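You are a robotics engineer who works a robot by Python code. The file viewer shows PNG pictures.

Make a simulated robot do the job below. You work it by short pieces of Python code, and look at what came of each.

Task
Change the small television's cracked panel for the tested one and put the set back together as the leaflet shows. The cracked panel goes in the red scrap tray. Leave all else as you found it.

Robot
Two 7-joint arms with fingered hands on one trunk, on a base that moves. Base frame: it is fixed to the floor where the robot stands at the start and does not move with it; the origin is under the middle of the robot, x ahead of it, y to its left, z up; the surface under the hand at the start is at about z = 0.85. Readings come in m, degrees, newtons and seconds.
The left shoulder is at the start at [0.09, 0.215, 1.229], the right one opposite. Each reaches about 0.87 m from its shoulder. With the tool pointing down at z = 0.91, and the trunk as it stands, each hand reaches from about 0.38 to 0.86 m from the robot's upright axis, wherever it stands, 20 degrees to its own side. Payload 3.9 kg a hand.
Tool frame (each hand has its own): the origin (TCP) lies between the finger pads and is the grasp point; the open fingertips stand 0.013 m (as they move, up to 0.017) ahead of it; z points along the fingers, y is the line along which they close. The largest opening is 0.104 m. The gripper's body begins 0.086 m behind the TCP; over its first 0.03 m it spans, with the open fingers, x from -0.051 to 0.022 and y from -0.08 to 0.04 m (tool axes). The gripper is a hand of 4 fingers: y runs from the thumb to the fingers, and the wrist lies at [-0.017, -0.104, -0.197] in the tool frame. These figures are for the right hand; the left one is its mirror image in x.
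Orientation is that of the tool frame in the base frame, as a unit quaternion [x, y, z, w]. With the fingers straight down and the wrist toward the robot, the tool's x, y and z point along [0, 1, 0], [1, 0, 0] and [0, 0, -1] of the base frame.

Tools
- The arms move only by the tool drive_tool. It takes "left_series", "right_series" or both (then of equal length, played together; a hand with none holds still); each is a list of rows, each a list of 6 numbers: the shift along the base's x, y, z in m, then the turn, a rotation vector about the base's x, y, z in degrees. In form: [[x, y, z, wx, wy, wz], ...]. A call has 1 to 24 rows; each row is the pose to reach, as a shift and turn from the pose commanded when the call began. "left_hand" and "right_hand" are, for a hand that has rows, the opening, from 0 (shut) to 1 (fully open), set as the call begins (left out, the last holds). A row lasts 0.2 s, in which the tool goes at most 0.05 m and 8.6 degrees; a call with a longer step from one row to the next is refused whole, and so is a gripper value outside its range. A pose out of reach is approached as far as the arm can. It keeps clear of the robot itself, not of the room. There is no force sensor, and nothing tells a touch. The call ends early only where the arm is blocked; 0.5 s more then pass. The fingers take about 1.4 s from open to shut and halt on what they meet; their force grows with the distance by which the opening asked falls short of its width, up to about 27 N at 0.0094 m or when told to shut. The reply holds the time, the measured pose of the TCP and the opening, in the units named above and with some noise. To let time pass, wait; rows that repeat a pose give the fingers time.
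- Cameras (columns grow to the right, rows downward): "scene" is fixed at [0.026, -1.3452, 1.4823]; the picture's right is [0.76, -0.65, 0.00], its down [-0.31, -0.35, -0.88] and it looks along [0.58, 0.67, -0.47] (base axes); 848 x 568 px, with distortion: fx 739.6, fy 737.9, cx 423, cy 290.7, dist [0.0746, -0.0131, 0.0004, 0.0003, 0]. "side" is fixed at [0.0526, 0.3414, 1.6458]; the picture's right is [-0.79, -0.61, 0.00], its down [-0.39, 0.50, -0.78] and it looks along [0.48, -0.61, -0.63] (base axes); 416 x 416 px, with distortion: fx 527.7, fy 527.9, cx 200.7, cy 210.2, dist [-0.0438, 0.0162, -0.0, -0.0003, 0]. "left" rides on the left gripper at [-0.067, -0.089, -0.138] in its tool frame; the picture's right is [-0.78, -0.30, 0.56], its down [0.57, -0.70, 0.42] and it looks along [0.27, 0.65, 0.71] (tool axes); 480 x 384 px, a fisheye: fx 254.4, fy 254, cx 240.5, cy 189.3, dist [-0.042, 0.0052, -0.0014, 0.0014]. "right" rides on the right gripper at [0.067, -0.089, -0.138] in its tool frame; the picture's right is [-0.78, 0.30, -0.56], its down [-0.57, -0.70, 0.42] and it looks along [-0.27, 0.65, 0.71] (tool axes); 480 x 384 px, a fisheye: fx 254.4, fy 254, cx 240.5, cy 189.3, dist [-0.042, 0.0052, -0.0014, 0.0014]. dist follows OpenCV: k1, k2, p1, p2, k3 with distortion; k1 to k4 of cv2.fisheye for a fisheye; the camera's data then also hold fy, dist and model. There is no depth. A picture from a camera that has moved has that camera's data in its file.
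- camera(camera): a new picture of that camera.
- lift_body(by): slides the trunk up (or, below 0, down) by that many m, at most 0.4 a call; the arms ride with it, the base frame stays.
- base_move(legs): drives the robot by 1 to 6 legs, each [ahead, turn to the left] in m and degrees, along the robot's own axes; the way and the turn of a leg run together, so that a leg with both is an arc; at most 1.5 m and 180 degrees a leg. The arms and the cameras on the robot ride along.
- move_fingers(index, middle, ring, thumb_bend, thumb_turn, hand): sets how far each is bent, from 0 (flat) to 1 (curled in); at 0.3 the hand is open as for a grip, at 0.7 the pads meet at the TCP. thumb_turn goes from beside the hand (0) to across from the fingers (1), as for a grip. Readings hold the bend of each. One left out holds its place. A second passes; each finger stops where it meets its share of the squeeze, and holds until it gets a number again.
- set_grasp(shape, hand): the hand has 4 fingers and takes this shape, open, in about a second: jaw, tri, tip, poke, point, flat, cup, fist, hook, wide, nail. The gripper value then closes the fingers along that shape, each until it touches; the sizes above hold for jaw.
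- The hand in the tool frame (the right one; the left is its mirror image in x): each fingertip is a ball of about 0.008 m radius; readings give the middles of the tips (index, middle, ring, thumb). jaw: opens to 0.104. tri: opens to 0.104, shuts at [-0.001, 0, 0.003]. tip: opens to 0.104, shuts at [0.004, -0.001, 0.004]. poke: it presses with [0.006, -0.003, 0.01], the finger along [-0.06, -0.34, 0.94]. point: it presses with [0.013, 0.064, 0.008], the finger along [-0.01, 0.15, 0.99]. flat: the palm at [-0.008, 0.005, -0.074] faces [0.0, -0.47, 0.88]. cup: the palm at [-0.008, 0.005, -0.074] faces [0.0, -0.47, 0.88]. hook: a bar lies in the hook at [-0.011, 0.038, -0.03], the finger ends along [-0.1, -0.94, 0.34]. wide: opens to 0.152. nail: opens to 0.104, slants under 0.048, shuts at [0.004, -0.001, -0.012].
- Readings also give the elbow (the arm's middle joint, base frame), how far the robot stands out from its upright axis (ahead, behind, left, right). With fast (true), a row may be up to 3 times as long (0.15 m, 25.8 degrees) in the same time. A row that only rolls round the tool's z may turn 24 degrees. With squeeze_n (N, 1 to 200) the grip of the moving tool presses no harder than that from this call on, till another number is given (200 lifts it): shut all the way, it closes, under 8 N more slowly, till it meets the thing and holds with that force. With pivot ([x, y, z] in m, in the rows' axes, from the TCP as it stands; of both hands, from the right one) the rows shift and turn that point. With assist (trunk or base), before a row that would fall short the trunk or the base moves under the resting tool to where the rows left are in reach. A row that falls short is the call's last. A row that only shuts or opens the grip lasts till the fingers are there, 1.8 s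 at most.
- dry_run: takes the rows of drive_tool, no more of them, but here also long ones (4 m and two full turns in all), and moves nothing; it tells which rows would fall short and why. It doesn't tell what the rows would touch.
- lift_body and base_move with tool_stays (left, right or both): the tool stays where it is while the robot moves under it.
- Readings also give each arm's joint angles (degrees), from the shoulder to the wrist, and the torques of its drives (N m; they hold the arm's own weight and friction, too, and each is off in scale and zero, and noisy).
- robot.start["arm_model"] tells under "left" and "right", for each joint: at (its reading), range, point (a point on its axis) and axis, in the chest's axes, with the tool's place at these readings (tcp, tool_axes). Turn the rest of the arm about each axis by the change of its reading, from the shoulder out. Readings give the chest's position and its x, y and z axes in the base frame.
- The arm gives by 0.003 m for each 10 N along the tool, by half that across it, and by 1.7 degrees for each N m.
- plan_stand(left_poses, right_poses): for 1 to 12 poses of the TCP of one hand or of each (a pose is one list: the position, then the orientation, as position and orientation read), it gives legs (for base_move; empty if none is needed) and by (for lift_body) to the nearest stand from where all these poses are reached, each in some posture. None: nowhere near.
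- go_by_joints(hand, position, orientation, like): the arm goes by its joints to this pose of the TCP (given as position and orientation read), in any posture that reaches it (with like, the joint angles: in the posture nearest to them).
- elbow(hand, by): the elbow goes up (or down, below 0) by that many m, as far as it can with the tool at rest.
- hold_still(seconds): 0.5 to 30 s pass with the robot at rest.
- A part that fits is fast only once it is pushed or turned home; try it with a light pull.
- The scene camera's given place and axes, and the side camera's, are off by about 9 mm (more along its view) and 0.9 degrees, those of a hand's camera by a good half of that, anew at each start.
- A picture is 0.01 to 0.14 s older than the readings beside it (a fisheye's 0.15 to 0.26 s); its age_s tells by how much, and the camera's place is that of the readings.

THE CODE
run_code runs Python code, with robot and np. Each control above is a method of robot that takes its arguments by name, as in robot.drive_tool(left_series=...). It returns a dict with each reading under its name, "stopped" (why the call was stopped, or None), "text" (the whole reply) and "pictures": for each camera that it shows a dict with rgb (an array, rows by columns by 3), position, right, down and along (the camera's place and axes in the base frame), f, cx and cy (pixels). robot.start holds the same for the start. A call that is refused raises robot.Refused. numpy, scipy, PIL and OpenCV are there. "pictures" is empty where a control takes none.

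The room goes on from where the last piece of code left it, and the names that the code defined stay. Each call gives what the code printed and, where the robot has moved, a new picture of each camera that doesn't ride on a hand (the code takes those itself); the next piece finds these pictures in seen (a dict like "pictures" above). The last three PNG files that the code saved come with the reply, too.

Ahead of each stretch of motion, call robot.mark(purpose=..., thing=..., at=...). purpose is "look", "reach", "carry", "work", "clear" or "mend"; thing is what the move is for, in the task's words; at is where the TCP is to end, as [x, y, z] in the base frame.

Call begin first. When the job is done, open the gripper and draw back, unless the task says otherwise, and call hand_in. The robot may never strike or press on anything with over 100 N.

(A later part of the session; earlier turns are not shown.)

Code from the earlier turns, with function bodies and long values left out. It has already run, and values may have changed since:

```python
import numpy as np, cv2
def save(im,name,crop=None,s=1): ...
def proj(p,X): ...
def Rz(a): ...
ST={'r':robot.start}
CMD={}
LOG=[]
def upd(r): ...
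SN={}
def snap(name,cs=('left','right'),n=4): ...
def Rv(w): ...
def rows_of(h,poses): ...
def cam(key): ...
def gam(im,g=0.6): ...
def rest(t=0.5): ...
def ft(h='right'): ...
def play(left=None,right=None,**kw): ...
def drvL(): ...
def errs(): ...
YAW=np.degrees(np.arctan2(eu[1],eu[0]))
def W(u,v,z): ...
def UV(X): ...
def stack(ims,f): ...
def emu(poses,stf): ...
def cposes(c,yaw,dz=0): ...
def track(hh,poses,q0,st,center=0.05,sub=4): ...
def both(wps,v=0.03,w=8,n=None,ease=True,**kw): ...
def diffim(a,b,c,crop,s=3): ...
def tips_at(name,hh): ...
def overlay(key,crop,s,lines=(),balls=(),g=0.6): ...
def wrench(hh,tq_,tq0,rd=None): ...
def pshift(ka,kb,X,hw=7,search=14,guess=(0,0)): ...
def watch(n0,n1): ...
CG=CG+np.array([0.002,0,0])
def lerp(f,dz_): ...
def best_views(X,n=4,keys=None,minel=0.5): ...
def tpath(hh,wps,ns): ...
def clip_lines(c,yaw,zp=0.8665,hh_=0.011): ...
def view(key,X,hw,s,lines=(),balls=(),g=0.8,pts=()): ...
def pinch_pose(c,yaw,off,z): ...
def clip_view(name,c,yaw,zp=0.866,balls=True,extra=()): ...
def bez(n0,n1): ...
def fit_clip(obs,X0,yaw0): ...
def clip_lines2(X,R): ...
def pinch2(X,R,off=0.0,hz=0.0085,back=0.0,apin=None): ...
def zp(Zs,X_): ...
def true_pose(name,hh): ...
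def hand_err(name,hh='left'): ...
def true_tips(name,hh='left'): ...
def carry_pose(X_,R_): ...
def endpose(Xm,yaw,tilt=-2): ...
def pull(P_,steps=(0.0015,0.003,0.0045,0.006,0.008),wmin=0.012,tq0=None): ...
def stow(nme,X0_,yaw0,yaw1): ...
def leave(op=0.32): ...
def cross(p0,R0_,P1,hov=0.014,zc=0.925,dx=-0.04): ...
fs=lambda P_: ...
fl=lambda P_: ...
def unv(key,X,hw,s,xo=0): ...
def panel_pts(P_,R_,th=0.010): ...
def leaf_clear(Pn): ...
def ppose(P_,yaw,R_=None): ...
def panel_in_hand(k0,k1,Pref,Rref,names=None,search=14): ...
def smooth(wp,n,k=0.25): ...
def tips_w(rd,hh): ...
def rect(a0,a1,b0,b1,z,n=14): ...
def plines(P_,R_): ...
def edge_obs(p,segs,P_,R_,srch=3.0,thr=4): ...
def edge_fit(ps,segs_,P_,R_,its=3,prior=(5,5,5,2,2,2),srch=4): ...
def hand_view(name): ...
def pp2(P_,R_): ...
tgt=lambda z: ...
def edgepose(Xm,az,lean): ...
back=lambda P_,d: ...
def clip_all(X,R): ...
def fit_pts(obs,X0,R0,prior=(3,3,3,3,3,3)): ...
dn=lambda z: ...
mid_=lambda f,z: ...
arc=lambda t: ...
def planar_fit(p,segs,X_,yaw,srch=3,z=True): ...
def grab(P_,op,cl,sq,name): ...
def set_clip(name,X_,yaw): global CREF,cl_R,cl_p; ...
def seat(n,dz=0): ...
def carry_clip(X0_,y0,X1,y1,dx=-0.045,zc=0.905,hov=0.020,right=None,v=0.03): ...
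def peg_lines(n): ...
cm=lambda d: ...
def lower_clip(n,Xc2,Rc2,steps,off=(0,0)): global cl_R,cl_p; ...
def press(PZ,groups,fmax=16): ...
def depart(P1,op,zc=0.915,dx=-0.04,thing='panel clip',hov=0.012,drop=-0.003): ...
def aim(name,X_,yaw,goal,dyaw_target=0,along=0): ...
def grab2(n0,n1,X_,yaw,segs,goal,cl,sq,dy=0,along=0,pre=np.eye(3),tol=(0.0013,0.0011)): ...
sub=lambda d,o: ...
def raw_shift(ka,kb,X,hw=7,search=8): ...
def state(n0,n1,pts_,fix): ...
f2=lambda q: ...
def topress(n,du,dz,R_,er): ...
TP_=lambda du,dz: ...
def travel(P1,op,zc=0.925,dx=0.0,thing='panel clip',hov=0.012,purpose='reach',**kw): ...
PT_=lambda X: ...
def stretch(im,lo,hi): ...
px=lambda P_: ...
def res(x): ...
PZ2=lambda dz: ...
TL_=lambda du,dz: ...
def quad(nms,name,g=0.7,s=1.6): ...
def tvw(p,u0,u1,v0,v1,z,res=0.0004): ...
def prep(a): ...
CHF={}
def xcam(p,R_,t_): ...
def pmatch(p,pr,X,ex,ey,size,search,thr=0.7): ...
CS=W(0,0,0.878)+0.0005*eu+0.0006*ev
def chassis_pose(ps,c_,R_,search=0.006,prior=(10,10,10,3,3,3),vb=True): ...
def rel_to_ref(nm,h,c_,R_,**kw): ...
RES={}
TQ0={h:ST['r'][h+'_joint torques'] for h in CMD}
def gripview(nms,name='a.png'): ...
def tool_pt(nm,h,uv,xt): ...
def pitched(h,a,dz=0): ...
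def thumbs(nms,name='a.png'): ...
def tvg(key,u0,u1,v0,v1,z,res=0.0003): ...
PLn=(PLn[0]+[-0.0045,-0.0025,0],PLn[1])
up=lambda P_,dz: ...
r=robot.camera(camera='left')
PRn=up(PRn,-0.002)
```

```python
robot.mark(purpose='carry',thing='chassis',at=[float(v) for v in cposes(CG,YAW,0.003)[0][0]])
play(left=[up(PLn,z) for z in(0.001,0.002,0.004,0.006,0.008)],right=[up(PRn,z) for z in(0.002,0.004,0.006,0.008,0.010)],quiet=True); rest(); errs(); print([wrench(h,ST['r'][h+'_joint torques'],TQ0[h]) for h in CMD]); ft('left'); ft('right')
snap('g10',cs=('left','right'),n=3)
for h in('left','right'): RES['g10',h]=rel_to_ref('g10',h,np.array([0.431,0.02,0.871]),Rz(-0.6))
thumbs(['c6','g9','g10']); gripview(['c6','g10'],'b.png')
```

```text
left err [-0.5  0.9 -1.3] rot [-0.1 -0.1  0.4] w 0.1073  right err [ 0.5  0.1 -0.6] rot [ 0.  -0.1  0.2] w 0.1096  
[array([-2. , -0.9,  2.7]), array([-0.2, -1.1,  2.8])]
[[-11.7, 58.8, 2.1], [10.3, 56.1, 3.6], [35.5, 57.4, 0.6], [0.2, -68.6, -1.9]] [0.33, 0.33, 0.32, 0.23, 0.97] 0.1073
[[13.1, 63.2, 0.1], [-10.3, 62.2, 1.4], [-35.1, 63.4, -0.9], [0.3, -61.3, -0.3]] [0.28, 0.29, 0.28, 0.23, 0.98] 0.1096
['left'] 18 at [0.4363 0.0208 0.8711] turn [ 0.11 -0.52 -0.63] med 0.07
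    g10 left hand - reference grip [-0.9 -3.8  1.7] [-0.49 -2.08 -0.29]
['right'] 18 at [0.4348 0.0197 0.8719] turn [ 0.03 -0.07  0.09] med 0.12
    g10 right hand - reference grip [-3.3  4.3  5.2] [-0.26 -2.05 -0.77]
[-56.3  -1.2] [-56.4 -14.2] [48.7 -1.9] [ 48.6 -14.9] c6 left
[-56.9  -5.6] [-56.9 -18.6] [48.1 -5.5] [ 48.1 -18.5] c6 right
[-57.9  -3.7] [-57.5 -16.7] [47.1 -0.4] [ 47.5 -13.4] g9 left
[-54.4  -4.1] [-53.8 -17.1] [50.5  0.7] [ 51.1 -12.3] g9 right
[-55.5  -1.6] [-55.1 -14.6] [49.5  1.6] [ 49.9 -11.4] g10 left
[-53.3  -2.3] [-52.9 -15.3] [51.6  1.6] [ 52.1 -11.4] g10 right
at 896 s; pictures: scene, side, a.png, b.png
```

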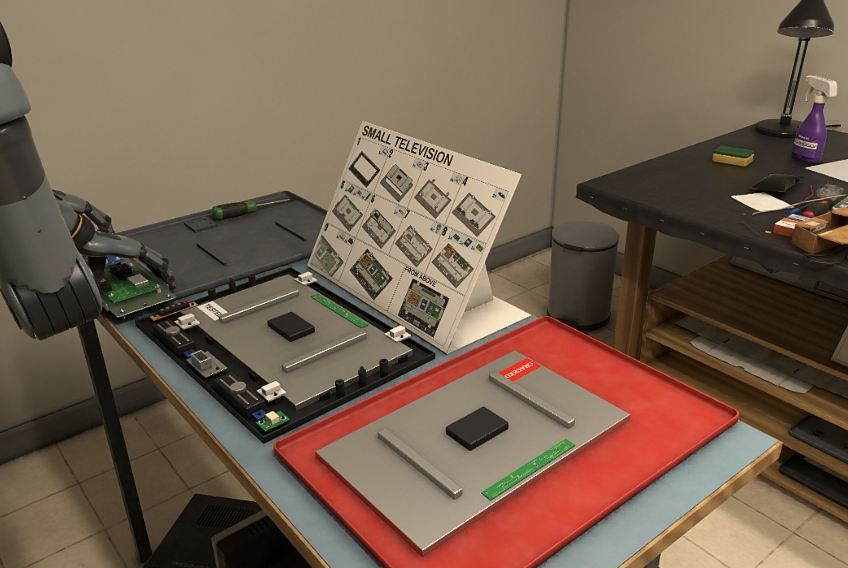

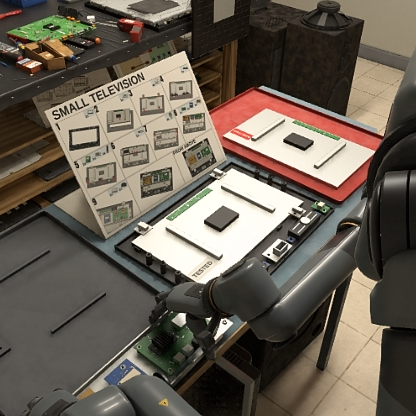

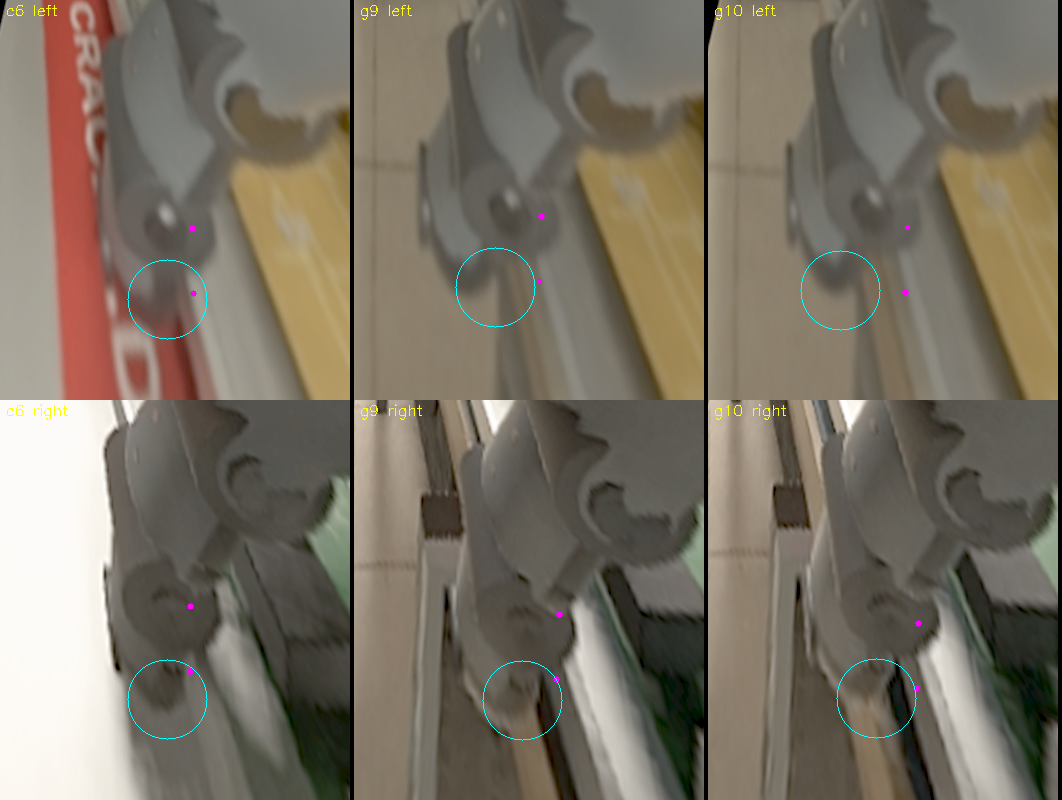

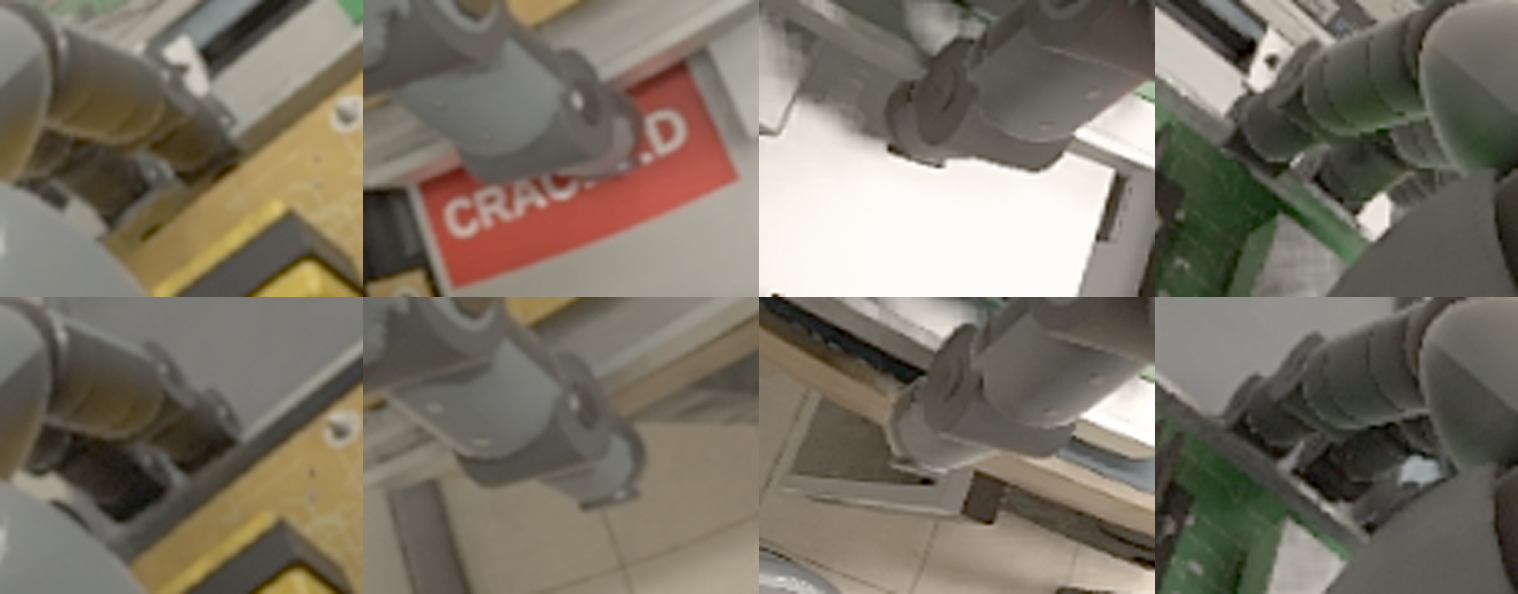

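```python
def flow(n0,n1):
    for h in('left','right'):
        p0=cam((n0,h)); cc,RR=RES[n0,h][2:]; uv=proj(p0,np.array([cc+RR@(X-CS) for X in CHF[h]])).astype(np.float32)
        g=lambda n:cv2.cvtColor(SN[n,h]['rgb'],cv2.COLOR_RGB2GRAY)
        u1,st,_=cv2.calcOpticalFlowPyrLK(g(n0),g(n1),uv[:,None],None,winSize=(17,17),maxLevel=2,criteria=(3,50,0.001)); d=u1[:,0]-uv
        print(h,'flow px median',np.round(np.median(d,0),2),'max',np.round(np.abs(d).max(),2),'dt',round(SN[n1,h]['rd']['time_s']-SN[n0,h]['rd']['time_s'],1))
rest(3.0); errs(); ft('left'); ft('right')
snap('g11',cs=('left','right'),n=3); flow('g10','g11')
for h in('left','right'): RES['g11',h]=rel_to_ref('g11',h,*RES['g10',h][2:])
flow('g9','g10')
```

```text
left err [-2.1  1.2 -0.1] rot [ 0.   0.1 -0.1] w 0.0987  right err [ 0.4 -0.3 -0.8] rot [ 0.2 -0.3  0.3] w 0.1082  
[[-12.0, 57.1, 3.5], [11.0, 54.8, 3.6], [34.4, 56.7, 0.9], [0.4, -67.0, -2.1]] [0.33, 0.33, 0.33, 0.3, 0.97] 0.0987
[[13.5, 64.0, -0.6], [-10.3, 62.2, 1.4], [-34.8, 62.0, -0.4], [-0.4, -63.0, -1.2]] [0.27, 0.29, 0.28, 0.22, 0.98] 0.1082
left flow px median [1.92 3.05] max 6.37 dt 3.0
right flow px median [-1.37  2.5 ] max 4.25 dt 3.0
['left'] 18 at [0.434  0.0187 0.8691] turn [-0.77 -1.23 -0.52] med 0.09
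    g11 left hand - reference grip [-0.8 -1.5  6.2] [ 0.53 -1.11 -0.96]
['right'] 18 at [0.4317 0.0207 0.8682] turn [-0.58 -0.82  0.4 ] med 0.08
    g11 right hand - reference grip [-1.2  3.2  6.9] [ 0.52 -1.45 -0.98]
left flow px median [-0.16  0.69] max 1.2 dt 2.0
right flow px median [-0.42  1.16] max 2.35 dt 2.0
at 899 s; pictures: scene, side
```

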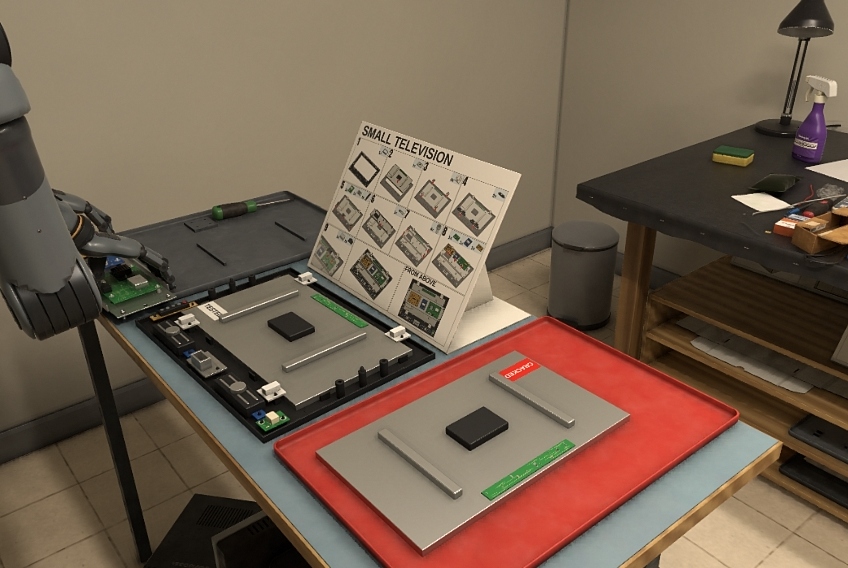

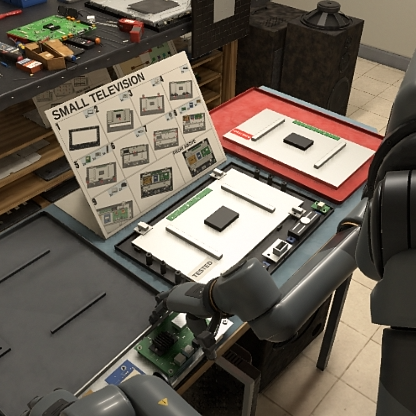

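```python
def gpose(h,a,dz,dx,dy):
    P_=pitched(h,a,dz); return (P_[0]+[dx,dy,0],P_[1])
PL2=gpose('left',6,0.0032,-0.007,-0.001); PR2=gpose('right',6,0.0025,-0.0055,0.002)
robot.mark(purpose='mend',thing='chassis',at=[float(v) for v in PL2[0]])
print(robot.dry_run(left_series=rows_of('left',[PL2]),right_series=rows_of('right',[PR2]))['text'][:60])
play(left=[up(PLn,0.006)],right=[up(PRn,0.007)],quiet=True)
play(left=[up(PLn,0.006)],right=[up(PRn,0.007)],lh=0.92,rh=0.92,squeeze_n=200,quiet=True); ft('left'); ft('right')
both([(PL2,PR2)],n=3,quiet=True); rest(); errs(); print([wrench(h,ST['r'][h+'_joint torques'],TQ0[h]) for h in CMD]); ft('left'); ft('right')
snap('g12',cs=('left','right'),n=3)
for h in('left','right'): RES['g12',h]=rel_to_ref('g12',h,np.array([0.433,0.02,0.866]),Rz(-0.1))
thumbs(['c6','g11','g12']); gripview(['c6','g12'],'b.png')
```

```text
every row is in reach
left fingertips at the last pose, as n
[[-13.6, 76.6, -8.0], [10.8, 76.6, -8.3], [37.2, 77.6, -10.6], [-0.2, -78.6, -10.0]] [0.19, 0.2, 0.17, 0.0, 0.96] 0.1393
[[14.4, 75.8, -9.6], [-10.5, 78.4, -8.6], [-37.0, 76.9, -10.9], [-0.1, -78.4, -10.1]] [0.19, 0.2, 0.18, 0.0, 0.96] 0.1397
left err [-2.3 -0.2  0.2] rot [ 0.2 -0.1  0. ] w 0.1393  right err [-1.4  0.3 -0.2] rot [-0.1  0.1 -0.2] w 0.1411  
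[array([-1.2, -1.8,  0.4]), array([-0.1,  0.2, -1.3])]
[[-13.6, 76.6, -8.0], [10.8, 76.6, -8.3], [36.2, 77.8, -10.8], [-0.4, -78.1, -9.8]] [0.19, 0.2, 0.17, 0.0, 0.96] 0.1393
[[14.4, 75.8, -9.6], [-10.5, 78.4, -8.6], [-37.0, 76.9, -10.9], [0.3, -79.1, -11.5]] [0.19, 0.2, 0.18, 0.0, 0.97] 0.1411
['left'] 14 at [0.4357 0.0188 0.8653] turn [ 0.85  0.36 -0.38] med 0.13
    g12 left hand - reference grip [-5.  -1.6 -3.8] [-1.04 -6.85 -0.97]
['right'] 15 at [0.4358 0.0195 0.866 ] turn [-0.13  0.15  0.16] med 0.12
    g12 right hand - reference grip [-5.   3.  -1.5] [-0.38 -6.07 -1.23]
[-56.3  -1.2] [-56.4 -14.2] [48.7 -1.9] [ 48.6 -14.9] c6 left
[-56.9  -5.6] [-56.9 -18.6] [48.1 -5.5] [ 48.1 -18.5] c6 right
[-55.6   3.9] [-55.5  -9.1] [49.4  5.3] [49.5 -7.7] g11 left
[-55.5  -0.1] [-55.2 -13.1] [49.4  2.6] [ 49.8 -10.4] g11 right
[-50.5 -11.2] [-49.  -24.1] [53.8  0.7] [ 55.3 -12.2] g12 left
[-50.7 -12.5] [-49.3 -25.4] [53.7 -1.3] [ 55.1 -14.2] g12 right
at 903 s; pictures: scene, side, a.png, b.png
```

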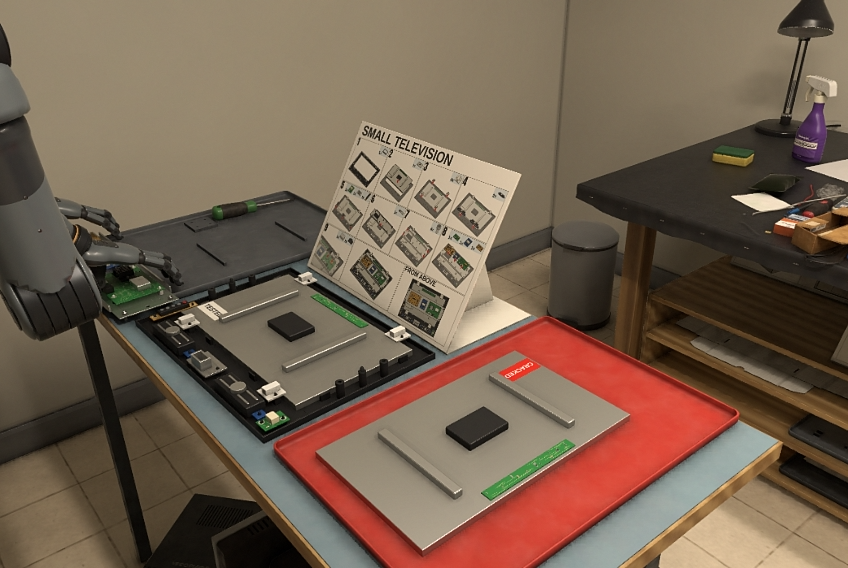

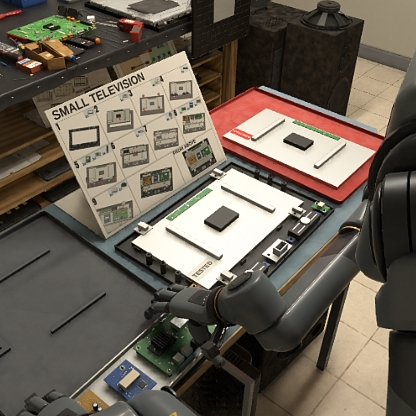

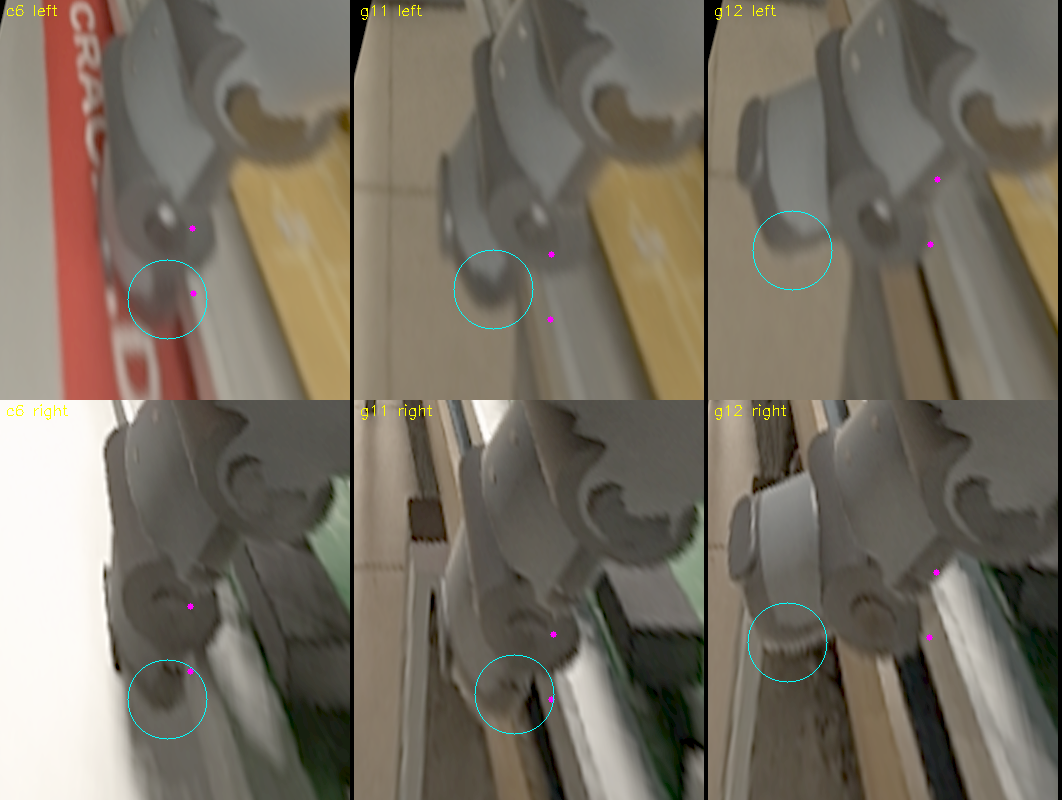

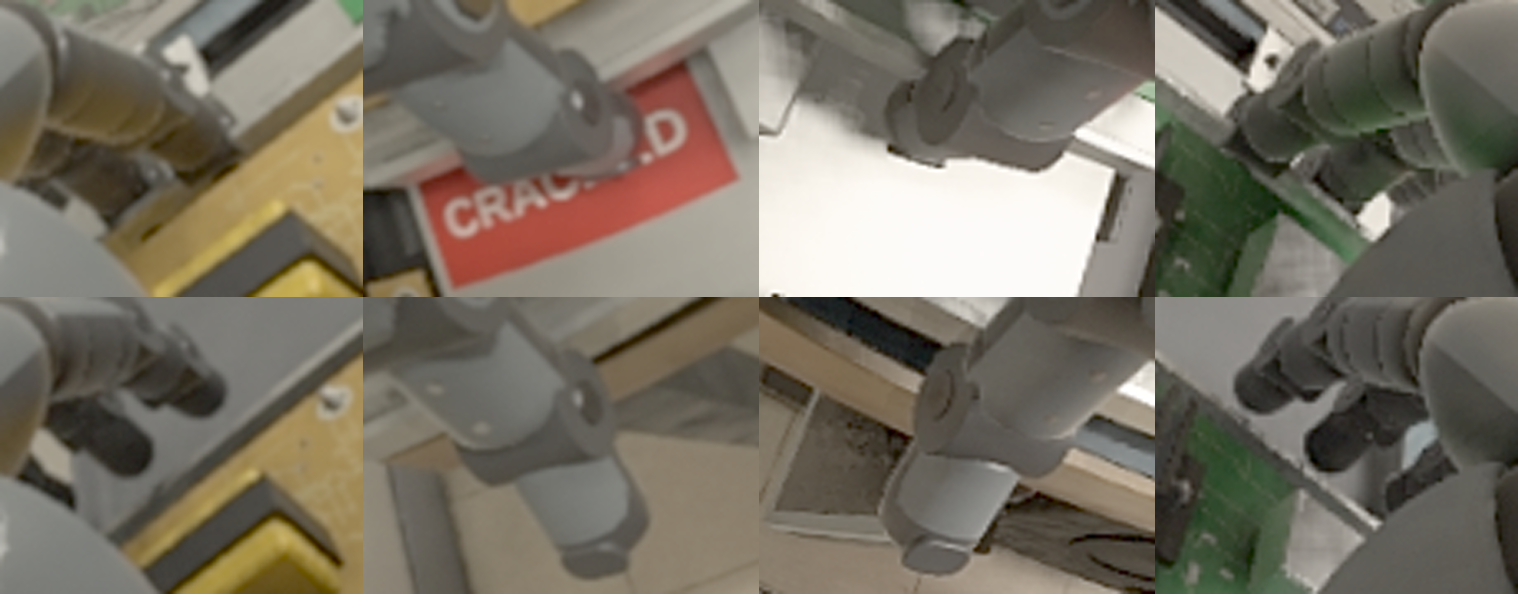

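```python
PL2=(PL2[0]+[0.003,0,0],PL2[1]); PR2=(PR2[0]+[0.0025,0,0],PR2[1])
play(left=[PL2],right=[PR2],quiet=True)
for h in('left','right'): upd(robot.move_fingers(hand=h,index=.44,middle=.44,ring=.12,thumb_bend=.44)); ft(h)
rest(); errs(); print([wrench(h,ST['r'][h+'_joint torques'],TQ0[h]) for h in CMD]); ft('left'); ft('right')
snap('g13',cs=('left','right','scene'),n=3)
for h in('left','right'): RES['g13',h]=rel_to_ref('g13',h,np.array([0.433,0.02,0.866]),Rz(-0.1))
thumbs(['c6','g12','g13']); gripview(['c6','g13'],'b.png')
save(gam(SN['g13','scene']['rgb'],0.6),'c.png',crop=(60,230,220,340),s=7)
```

```text
[[-12.7, 60.4, -0.1], [10.5, 59.7, 0.9], [36.8, 83.4, -11.3], [-3.5, -62.8, -1.2]] [0.31, 0.31, 0.12, 0.06, 0.96] 0.1088
[[12.0, 57.1, -0.7], [-11.5, 59.0, 0.3], [-36.4, 83.1, -11.6], [2.6, -66.4, -2.9]] [0.34, 0.33, 0.12, 0.05, 0.96] 0.1081
left err [-0.1  0.8  1.6] rot [-0.1 -0.4 -0.3] w 0.1088  right err [ 0.1 -0.3  2.6] rot [ 0.2 -0.3 -0.2] w 0.1077  
[array([-2.1, -1.4, -2.8]), array([-5.2, -0.4, -4.3])]
[[-12.4, 59.2, 1.2], [11.3, 58.1, 1.0], [36.9, 83.9, -11.0], [-2.4, -64.4, -1.5]] [0.33, 0.32, 0.12, 0.1, 0.96] 0.1088
[[12.0, 57.1, -0.7], [-10.0, 56.6, 0.0], [-36.4, 83.1, -11.6], [2.1, -64.9, -2.4]] [0.35, 0.33, 0.12, 0.07, 0.96] 0.1077
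['left'] 16 at [0.4343 0.0193 0.8666] turn [ 0.74  0.58 -0.84] med 0.37
    g13 left hand - reference grip [-0.2 -0.6 -3.3] [-1.22 -7.35 -0.64]
['right'] 15 at [0.4351 0.0209 0.8668] turn [-0.07  0.1  -0.17] med 0.13
    g13 right hand - reference grip [0.5 0.3 1.8] [-0.18 -6.36 -0.94]
[-56.3  -1.2] [-56.4 -14.2] [48.7 -1.9] [ 48.6 -14.9] c6 left
[-56.9  -5.6] [-56.9 -18.6] [48.1 -5.5] [ 48.1 -18.5] c6 right
[-50.5 -11.2] [-49.  -24.1] [53.8  0.7] [ 55.3 -12.2] g12 left
[-50.7 -12.5] [-49.3 -25.4] [53.7 -1.3] [ 55.1 -14.2] g12 right
[-55.1 -11.8] [-53.5 -24.7] [49.1  1.1] [ 50.7 -11.8] g13 left
[-56.6 -10.1] [-55.2 -23. ] [47.7  1.6] [ 49.2 -11.3] g13 right
at 906 s; pictures: scene, side, a.png, b.png, c.png
```

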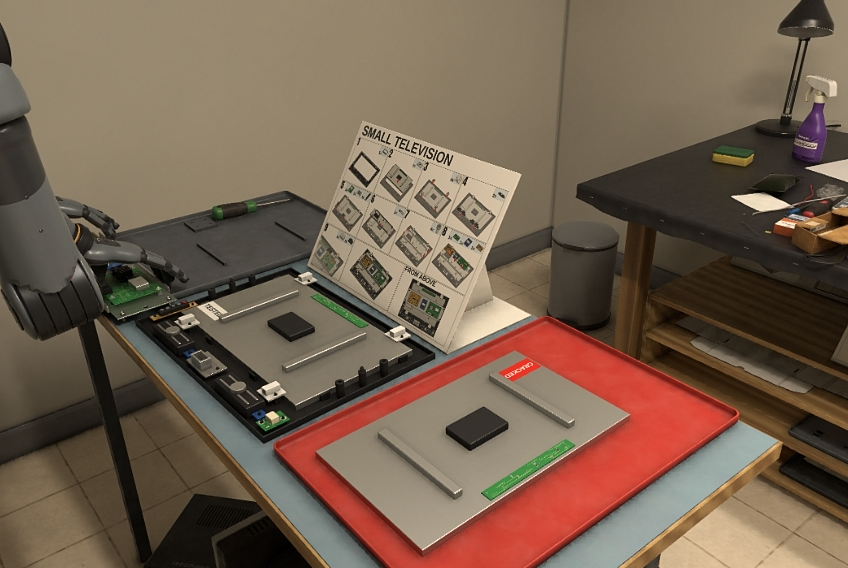

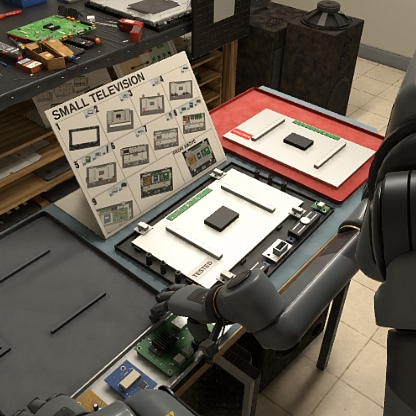

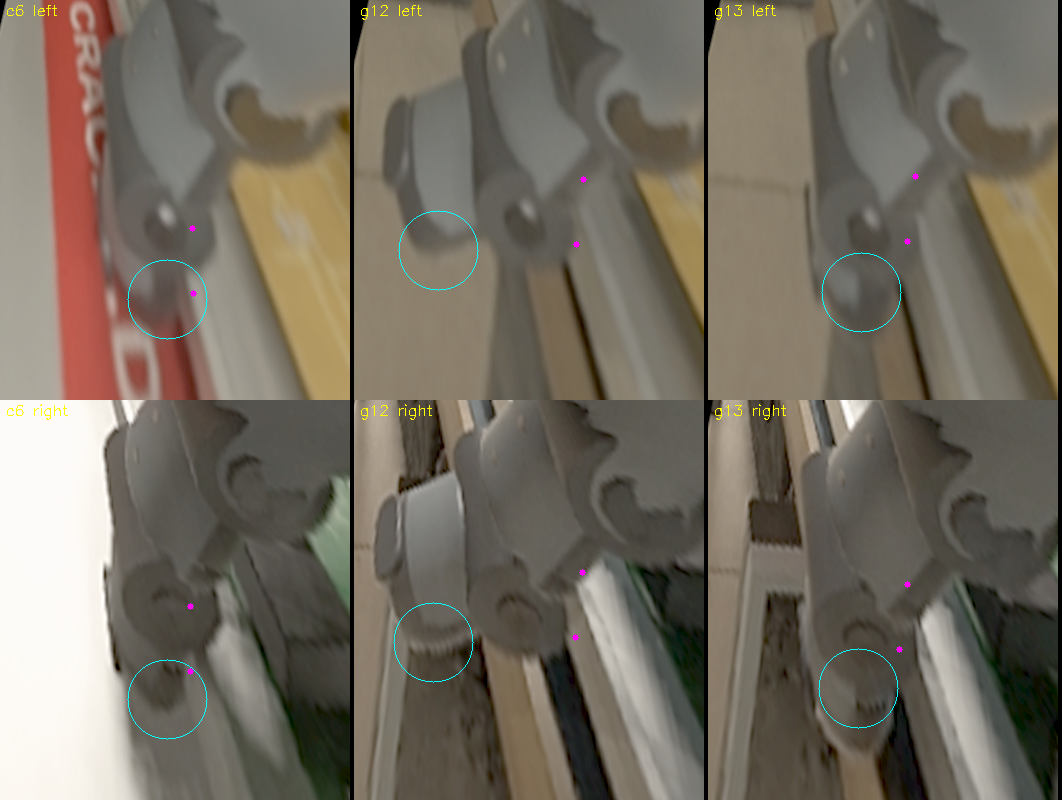

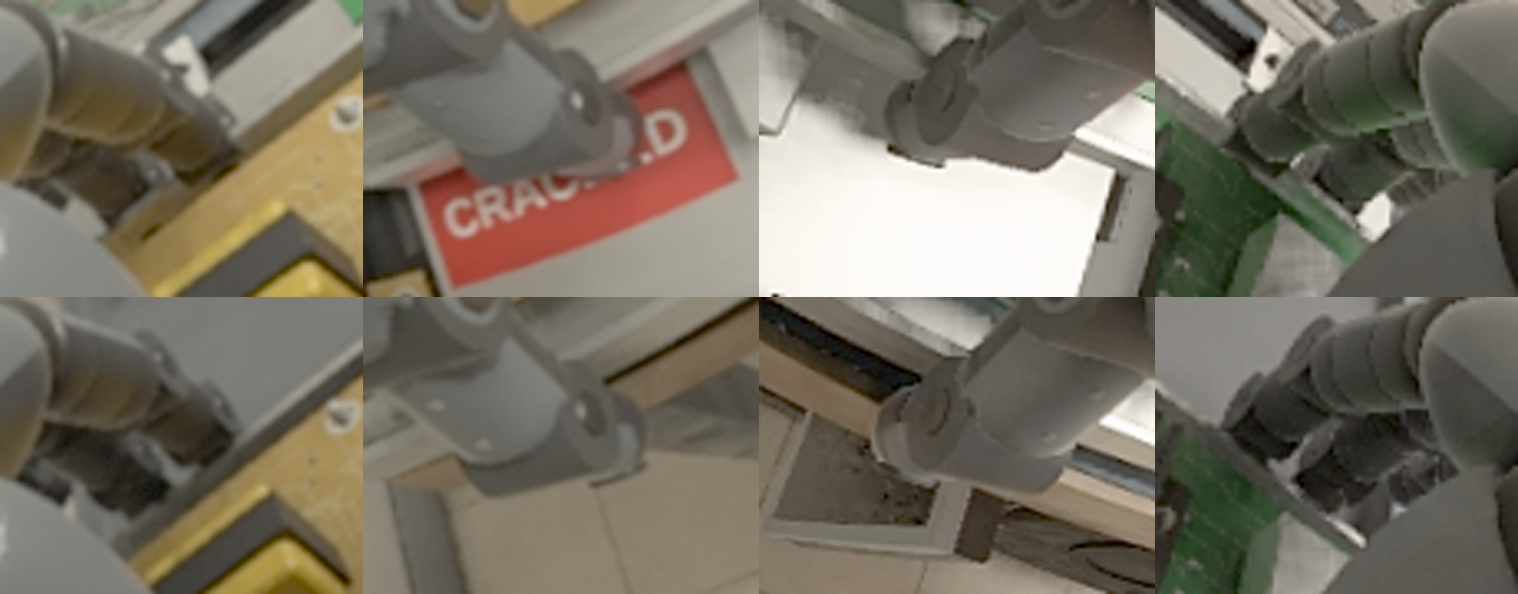

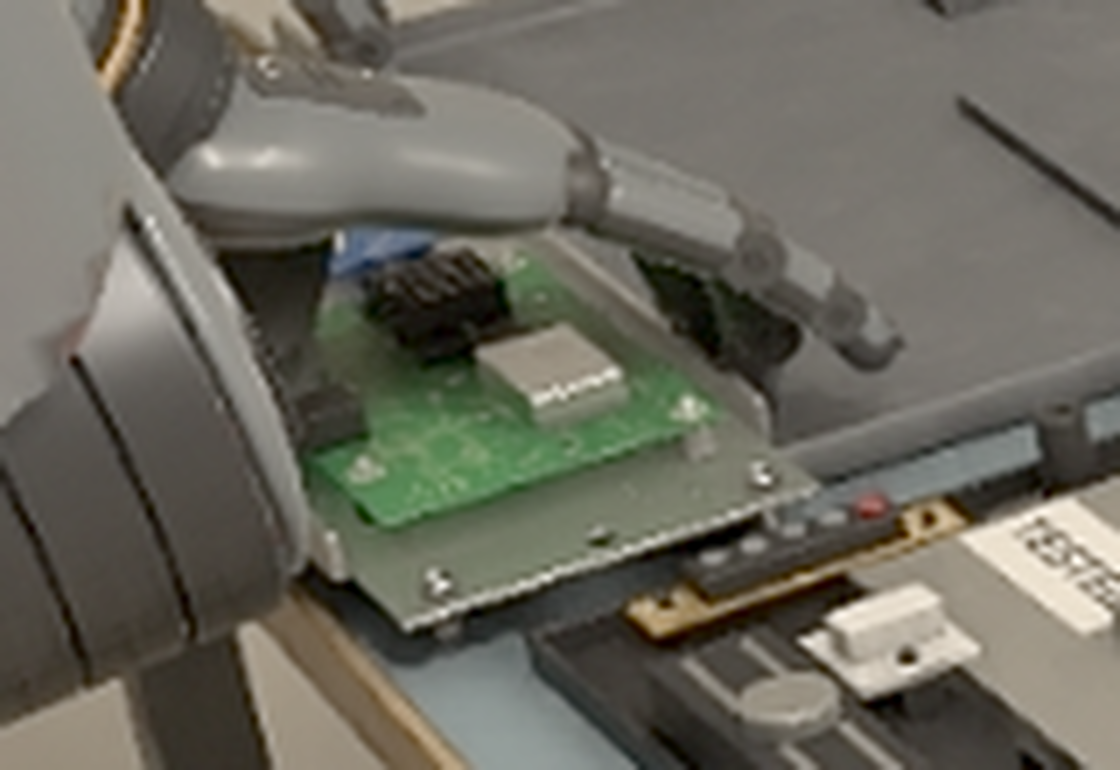

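```python
def about(P_,piv,a,dz):
    p_,R_=P_; piv=np.array(piv); Rn=Rv(-a*R_[:,0]*np.sign(R_[1,0]))@R_; return p_+R_@piv-Rn@piv+[0,0,dz],Rn
for h in('left','right'): upd(robot.move_fingers(hand=h,index=.24,middle=.24)); ft(h)
errs()
PL3=about(PL2,(0,-0.055,-0.02),-1,-0.002); PR3=about(PR2,(0,-0.055,-0.02),-1,-0.002)
both([(PL3,PR3)],n=2,quiet=True); rest(); errs(); print([wrench(h,ST['r'][h+'_joint torques'],TQ0[h]) for h in CMD]); ft('left'); ft('right')
snap('g14',cs=('left','right','scene'),n=3)
for h in('left','right'): RES['g14',h]=rel_to_ref('g14',h,np.array([0.438,0.02,0.867]),Rz(-0.3),search=0.008)
thumbs(['c6','g13','g14']); gripview(['g13','g14'],'b.png')
save(gam(SN['g14','scene']['rgb'],0.6),'c.png',crop=(60,230,220,340),s=7)
```

```text
[[-13.3, 69.0, -3.1], [11.7, 70.2, 1.1], [36.9, 83.9, -11.0], [-2.6, -64.5, -2.4]] [0.24, 0.24, 0.12, 0.01, 0.96] 0.1192
[[13.2, 68.1, -3.2], [-11.2, 69.8, 0.4], [-36.4, 83.1, -11.6], [3.1, -67.2, -3.0]] [0.25, 0.24, 0.12, 0.0, 0.95] 0.1207
left err [-0.6  0.1  0.4] rot [-0.2  0.  -0. ] w 0.1194  right err [-1.3  0.6 -0.7] rot [-0.  0.  0.] w 0.1207  
left err [-1.5  0.2 -0.5] rot [-0. -0.  0.] w 0.1193  right err [-1.4 -0.9  0.8] rot [ 0.1 -0.2  0. ] w 0.1207  
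[array([-1.3, -1.6, -0.2]), array([ 0.5, -0.5, -1.4])]
[[-13.3, 69.0, -3.1], [11.7, 70.2, 1.1], [36.9, 83.9, -11.0], [-2.6, -64.5, -2.4]] [0.24, 0.24, 0.12, 0.02, 0.96] 0.1193
[[12.7, 68.9, -3.1], [-11.2, 69.8, 0.4], [-36.4, 83.1, -11.6], [3.1, -67.2, -3.0]] [0.25, 0.24, 0.12, 0.0, 0.95] 0.1207
['left'] 14 at [0.4373 0.0185 0.8666] turn [-0.17 -0.38 -0.78] med 0.1
    g14 left hand - reference grip [-4.  -0.8 -6.1] [-0.23 -5.07 -0.47]
['right'] 15 at [0.4371 0.0205 0.8667] turn [-0.16 -0.1  -0.06] med 0.09
    g14 right hand - reference grip [-2.8  0.9 -4. ] [-0.08 -5.21 -0.79]
[-56.3  -1.2] [-56.4 -14.2] [48.7 -1.9] [ 48.6 -14.9] c6 left
[-56.9  -5.6] [-56.9 -18.6] [48.1 -5.5] [ 48.1 -18.5] c6 right
[-55.1 -11.8] [-53.5 -24.7] [49.1  1.1] [ 50.7 -11.8] g13 left
[-56.6 -10.1] [-55.2 -23. ] [47.7  1.6] [ 49.2 -11.3] g13 right
[-51.5 -12. ] [-50.5 -24.9] [53.1 -3.3] [ 54.2 -16.3] g14 left
[-53.  -14.5] [-51.8 -27.4] [51.6 -4.8] [ 52.8 -17.8] g14 right
at 910 s; pictures: scene, side, a.png, b.png, c.png
```

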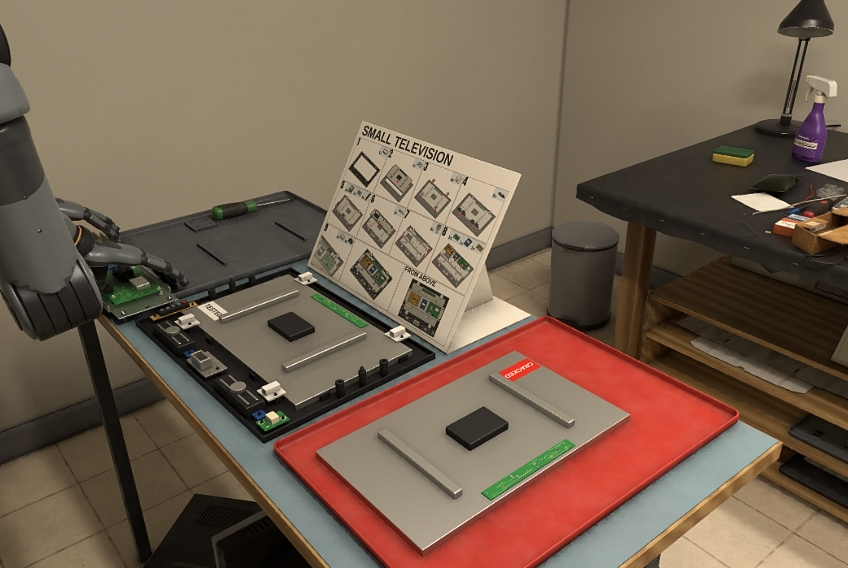

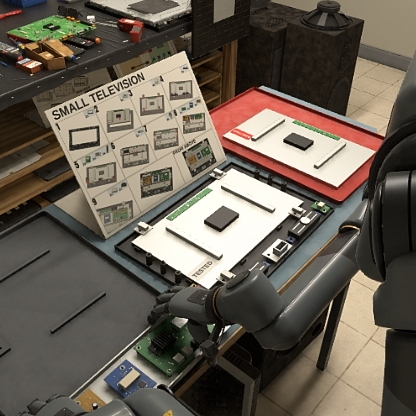

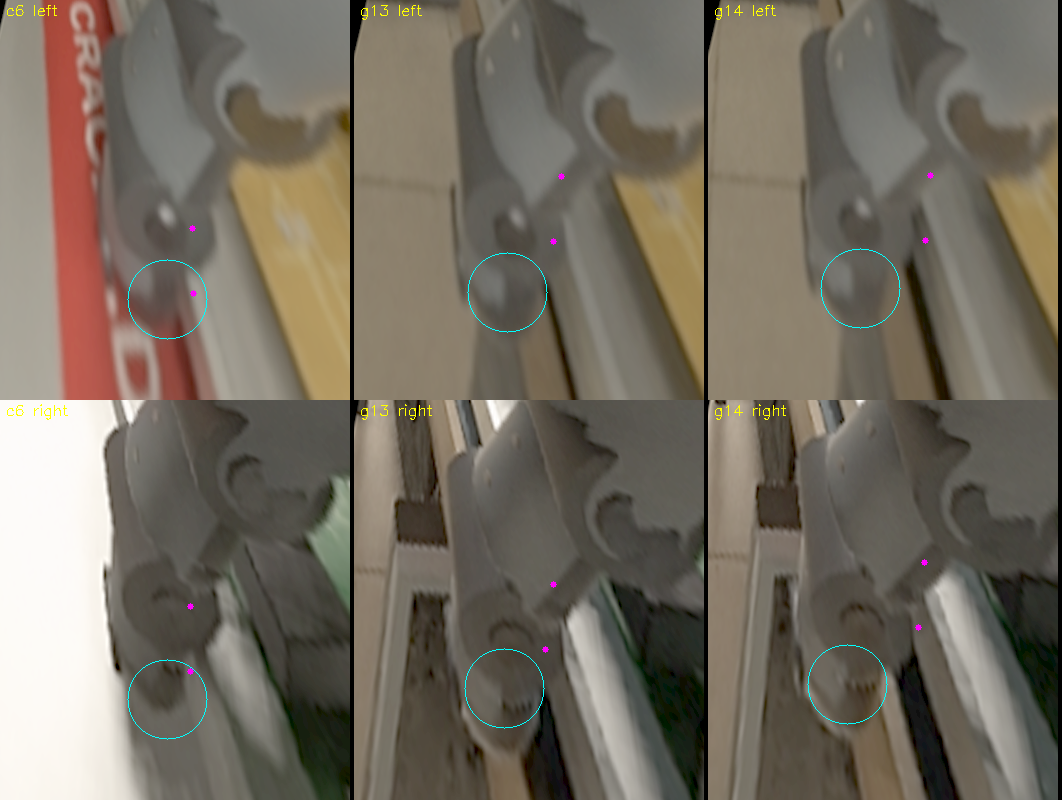

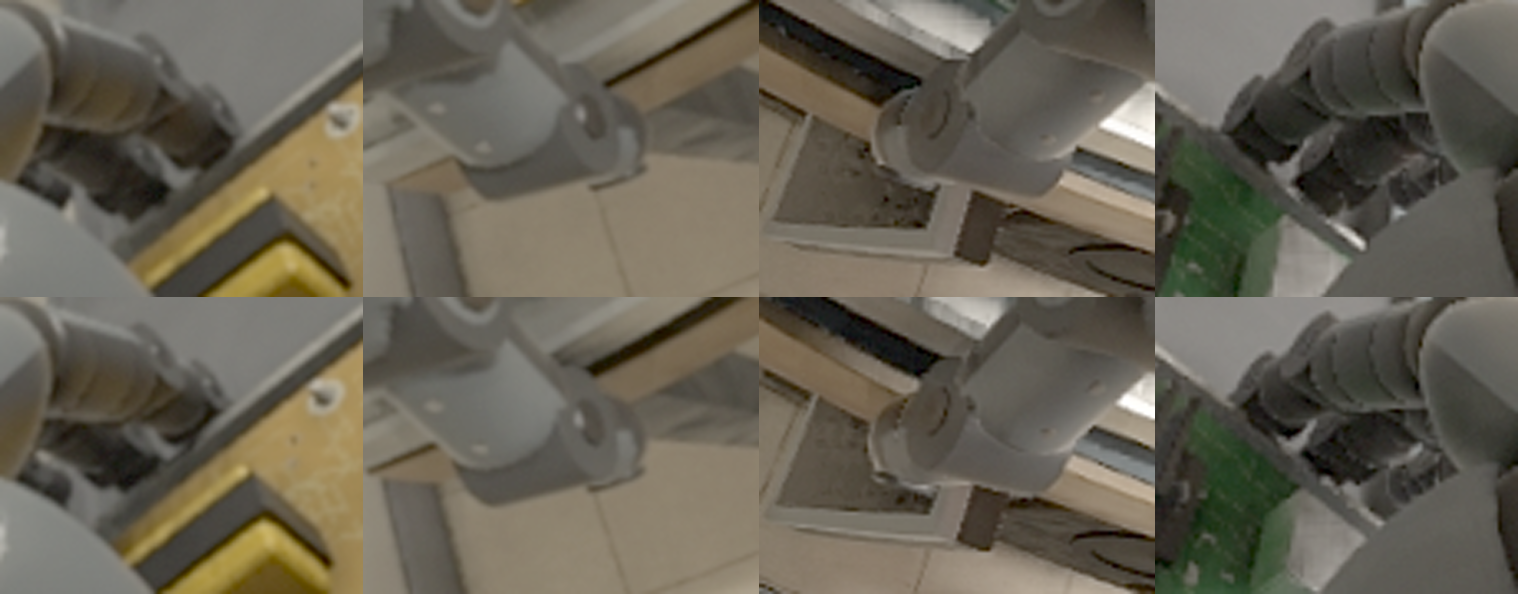

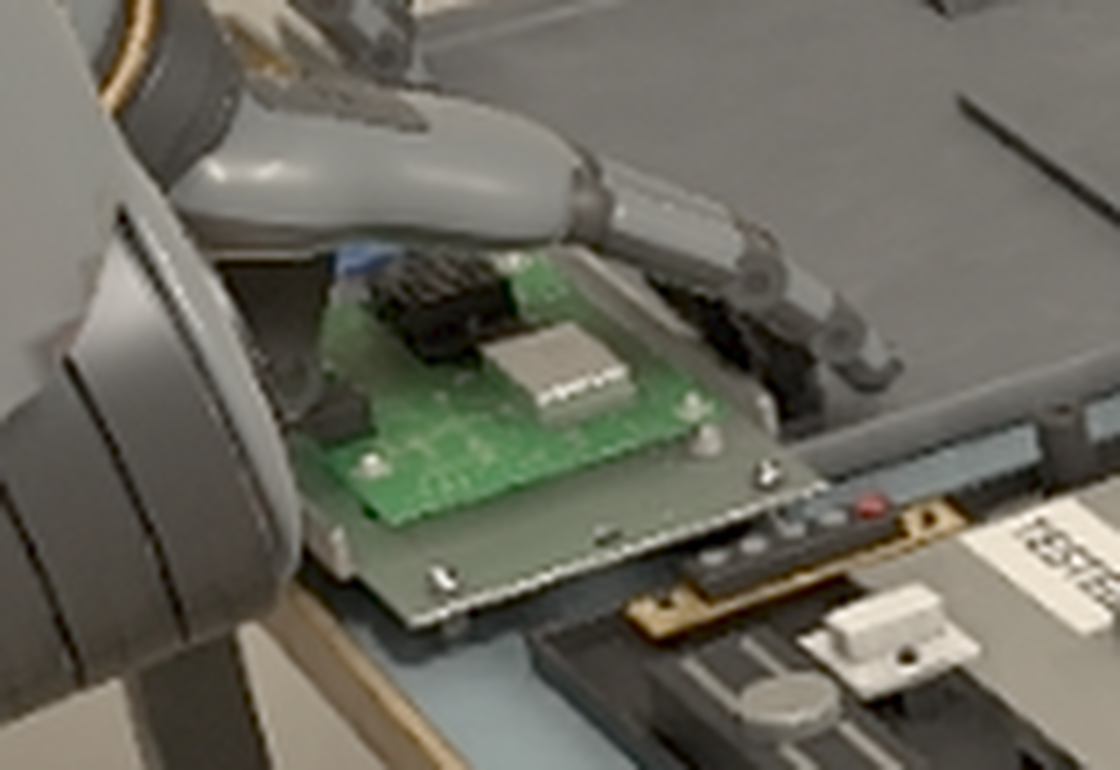

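```python
PL4=up(about(PL3,(0,-0.055,-0.02),0.3,0),0.0018); PR4=up(about(PR3,(0,-0.055,-0.02),0.3,0),0.0018)
play(left=[PL4],right=[PR4],quiet=True)
for h in('left','right'): upd(robot.move_fingers(hand=h,index=.48,middle=.48)); ft(h)
rest(); errs(); print([wrench(h,ST['r'][h+'_joint torques'],TQ0[h]) for h in CMD]); ft('left'); ft('right')
snap('g15',cs=('left','right'),n=3)
for h in('left','right'): RES['g15',h]=rel_to_ref('g15',h,np.array([0.432,0.02,0.866]),Rz(-0.3),search=0.008)
thumbs(['c6','g14','g15']); gripview(['c6','g15'],'b.png')
```

```text
[[-11.2, 55.8, 1.7], [11.7, 53.1, 5.0], [36.9, 83.9, -11.0], [-3.1, -66.8, -3.8]] [0.35, 0.35, 0.12, 0.0, 0.95] 0.1082
[[12.2, 53.5, 2.2], [-10.9, 54.1, 4.6], [-36.4, 83.1, -11.6], [2.4, -69.0, -3.5]] [0.36, 0.35, 0.12, 0.0, 0.95] 0.1084
left err [1.4 0.  2.3] rot [-0.1 -0.3 -0.2] w 0.1081  right err [1.5 0.4 3.1] rot [ 0.1 -0.2 -0.2] w 0.1086  
[array([-1.7, -0.6, -5.5]), array([-5.2,  0.6, -5. ])]
[[-11.2, 55.8, 1.7], [10.7, 52.0, 4.8], [36.9, 83.9, -11.0], [-2.7, -67.4, -4.0]] [0.35, 0.36, 0.12, 0.0, 0.96] 0.1081
[[12.2, 53.5, 2.2], [-11.3, 52.8, 4.3], [-36.4, 83.1, -11.6], [2.4, -69.0, -3.5]] [0.36, 0.35, 0.12, 0.0, 0.95] 0.1086
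['left'] 15 at [0.4331 0.0198 0.8658] turn [-0.02 -0.3  -0.81] med 0.06
    g15 left hand - reference grip [ 2.6 -1.9 -1. ] [-0.46 -5.67 -0.7 ]
['right'] 16 at [0.4329 0.0196 0.8662] turn [-0.16 -0.03  0.11] med 0.08
    g15 right hand - reference grip [3.6 2.3 1.1] [-0.14 -5.56 -1.08]
[-56.3  -1.2] [-56.4 -14.2] [48.7 -1.9] [ 48.6 -14.9] c6 left
[-56.9  -5.6] [-56.9 -18.6] [48.1 -5.5] [ 48.1 -18.5] c6 right
[-51.5 -12. ] [-50.5 -24.9] [53.1 -3.3] [ 54.2 -16.3] g14 left
[-53.  -14.5] [-51.8 -27.4] [51.6 -4.8] [ 52.8 -17.8] g14 right
[-58.5  -8. ] [-57.3 -21. ] [46.   1.7] [ 47.2 -11.3] g15 left
[-59.6 -10.3] [-58.4 -23.3] [44.8 -0.1] [ 46.1 -13. ] g15 right
at 914 s; pictures: scene, side, a.png, b.png
```

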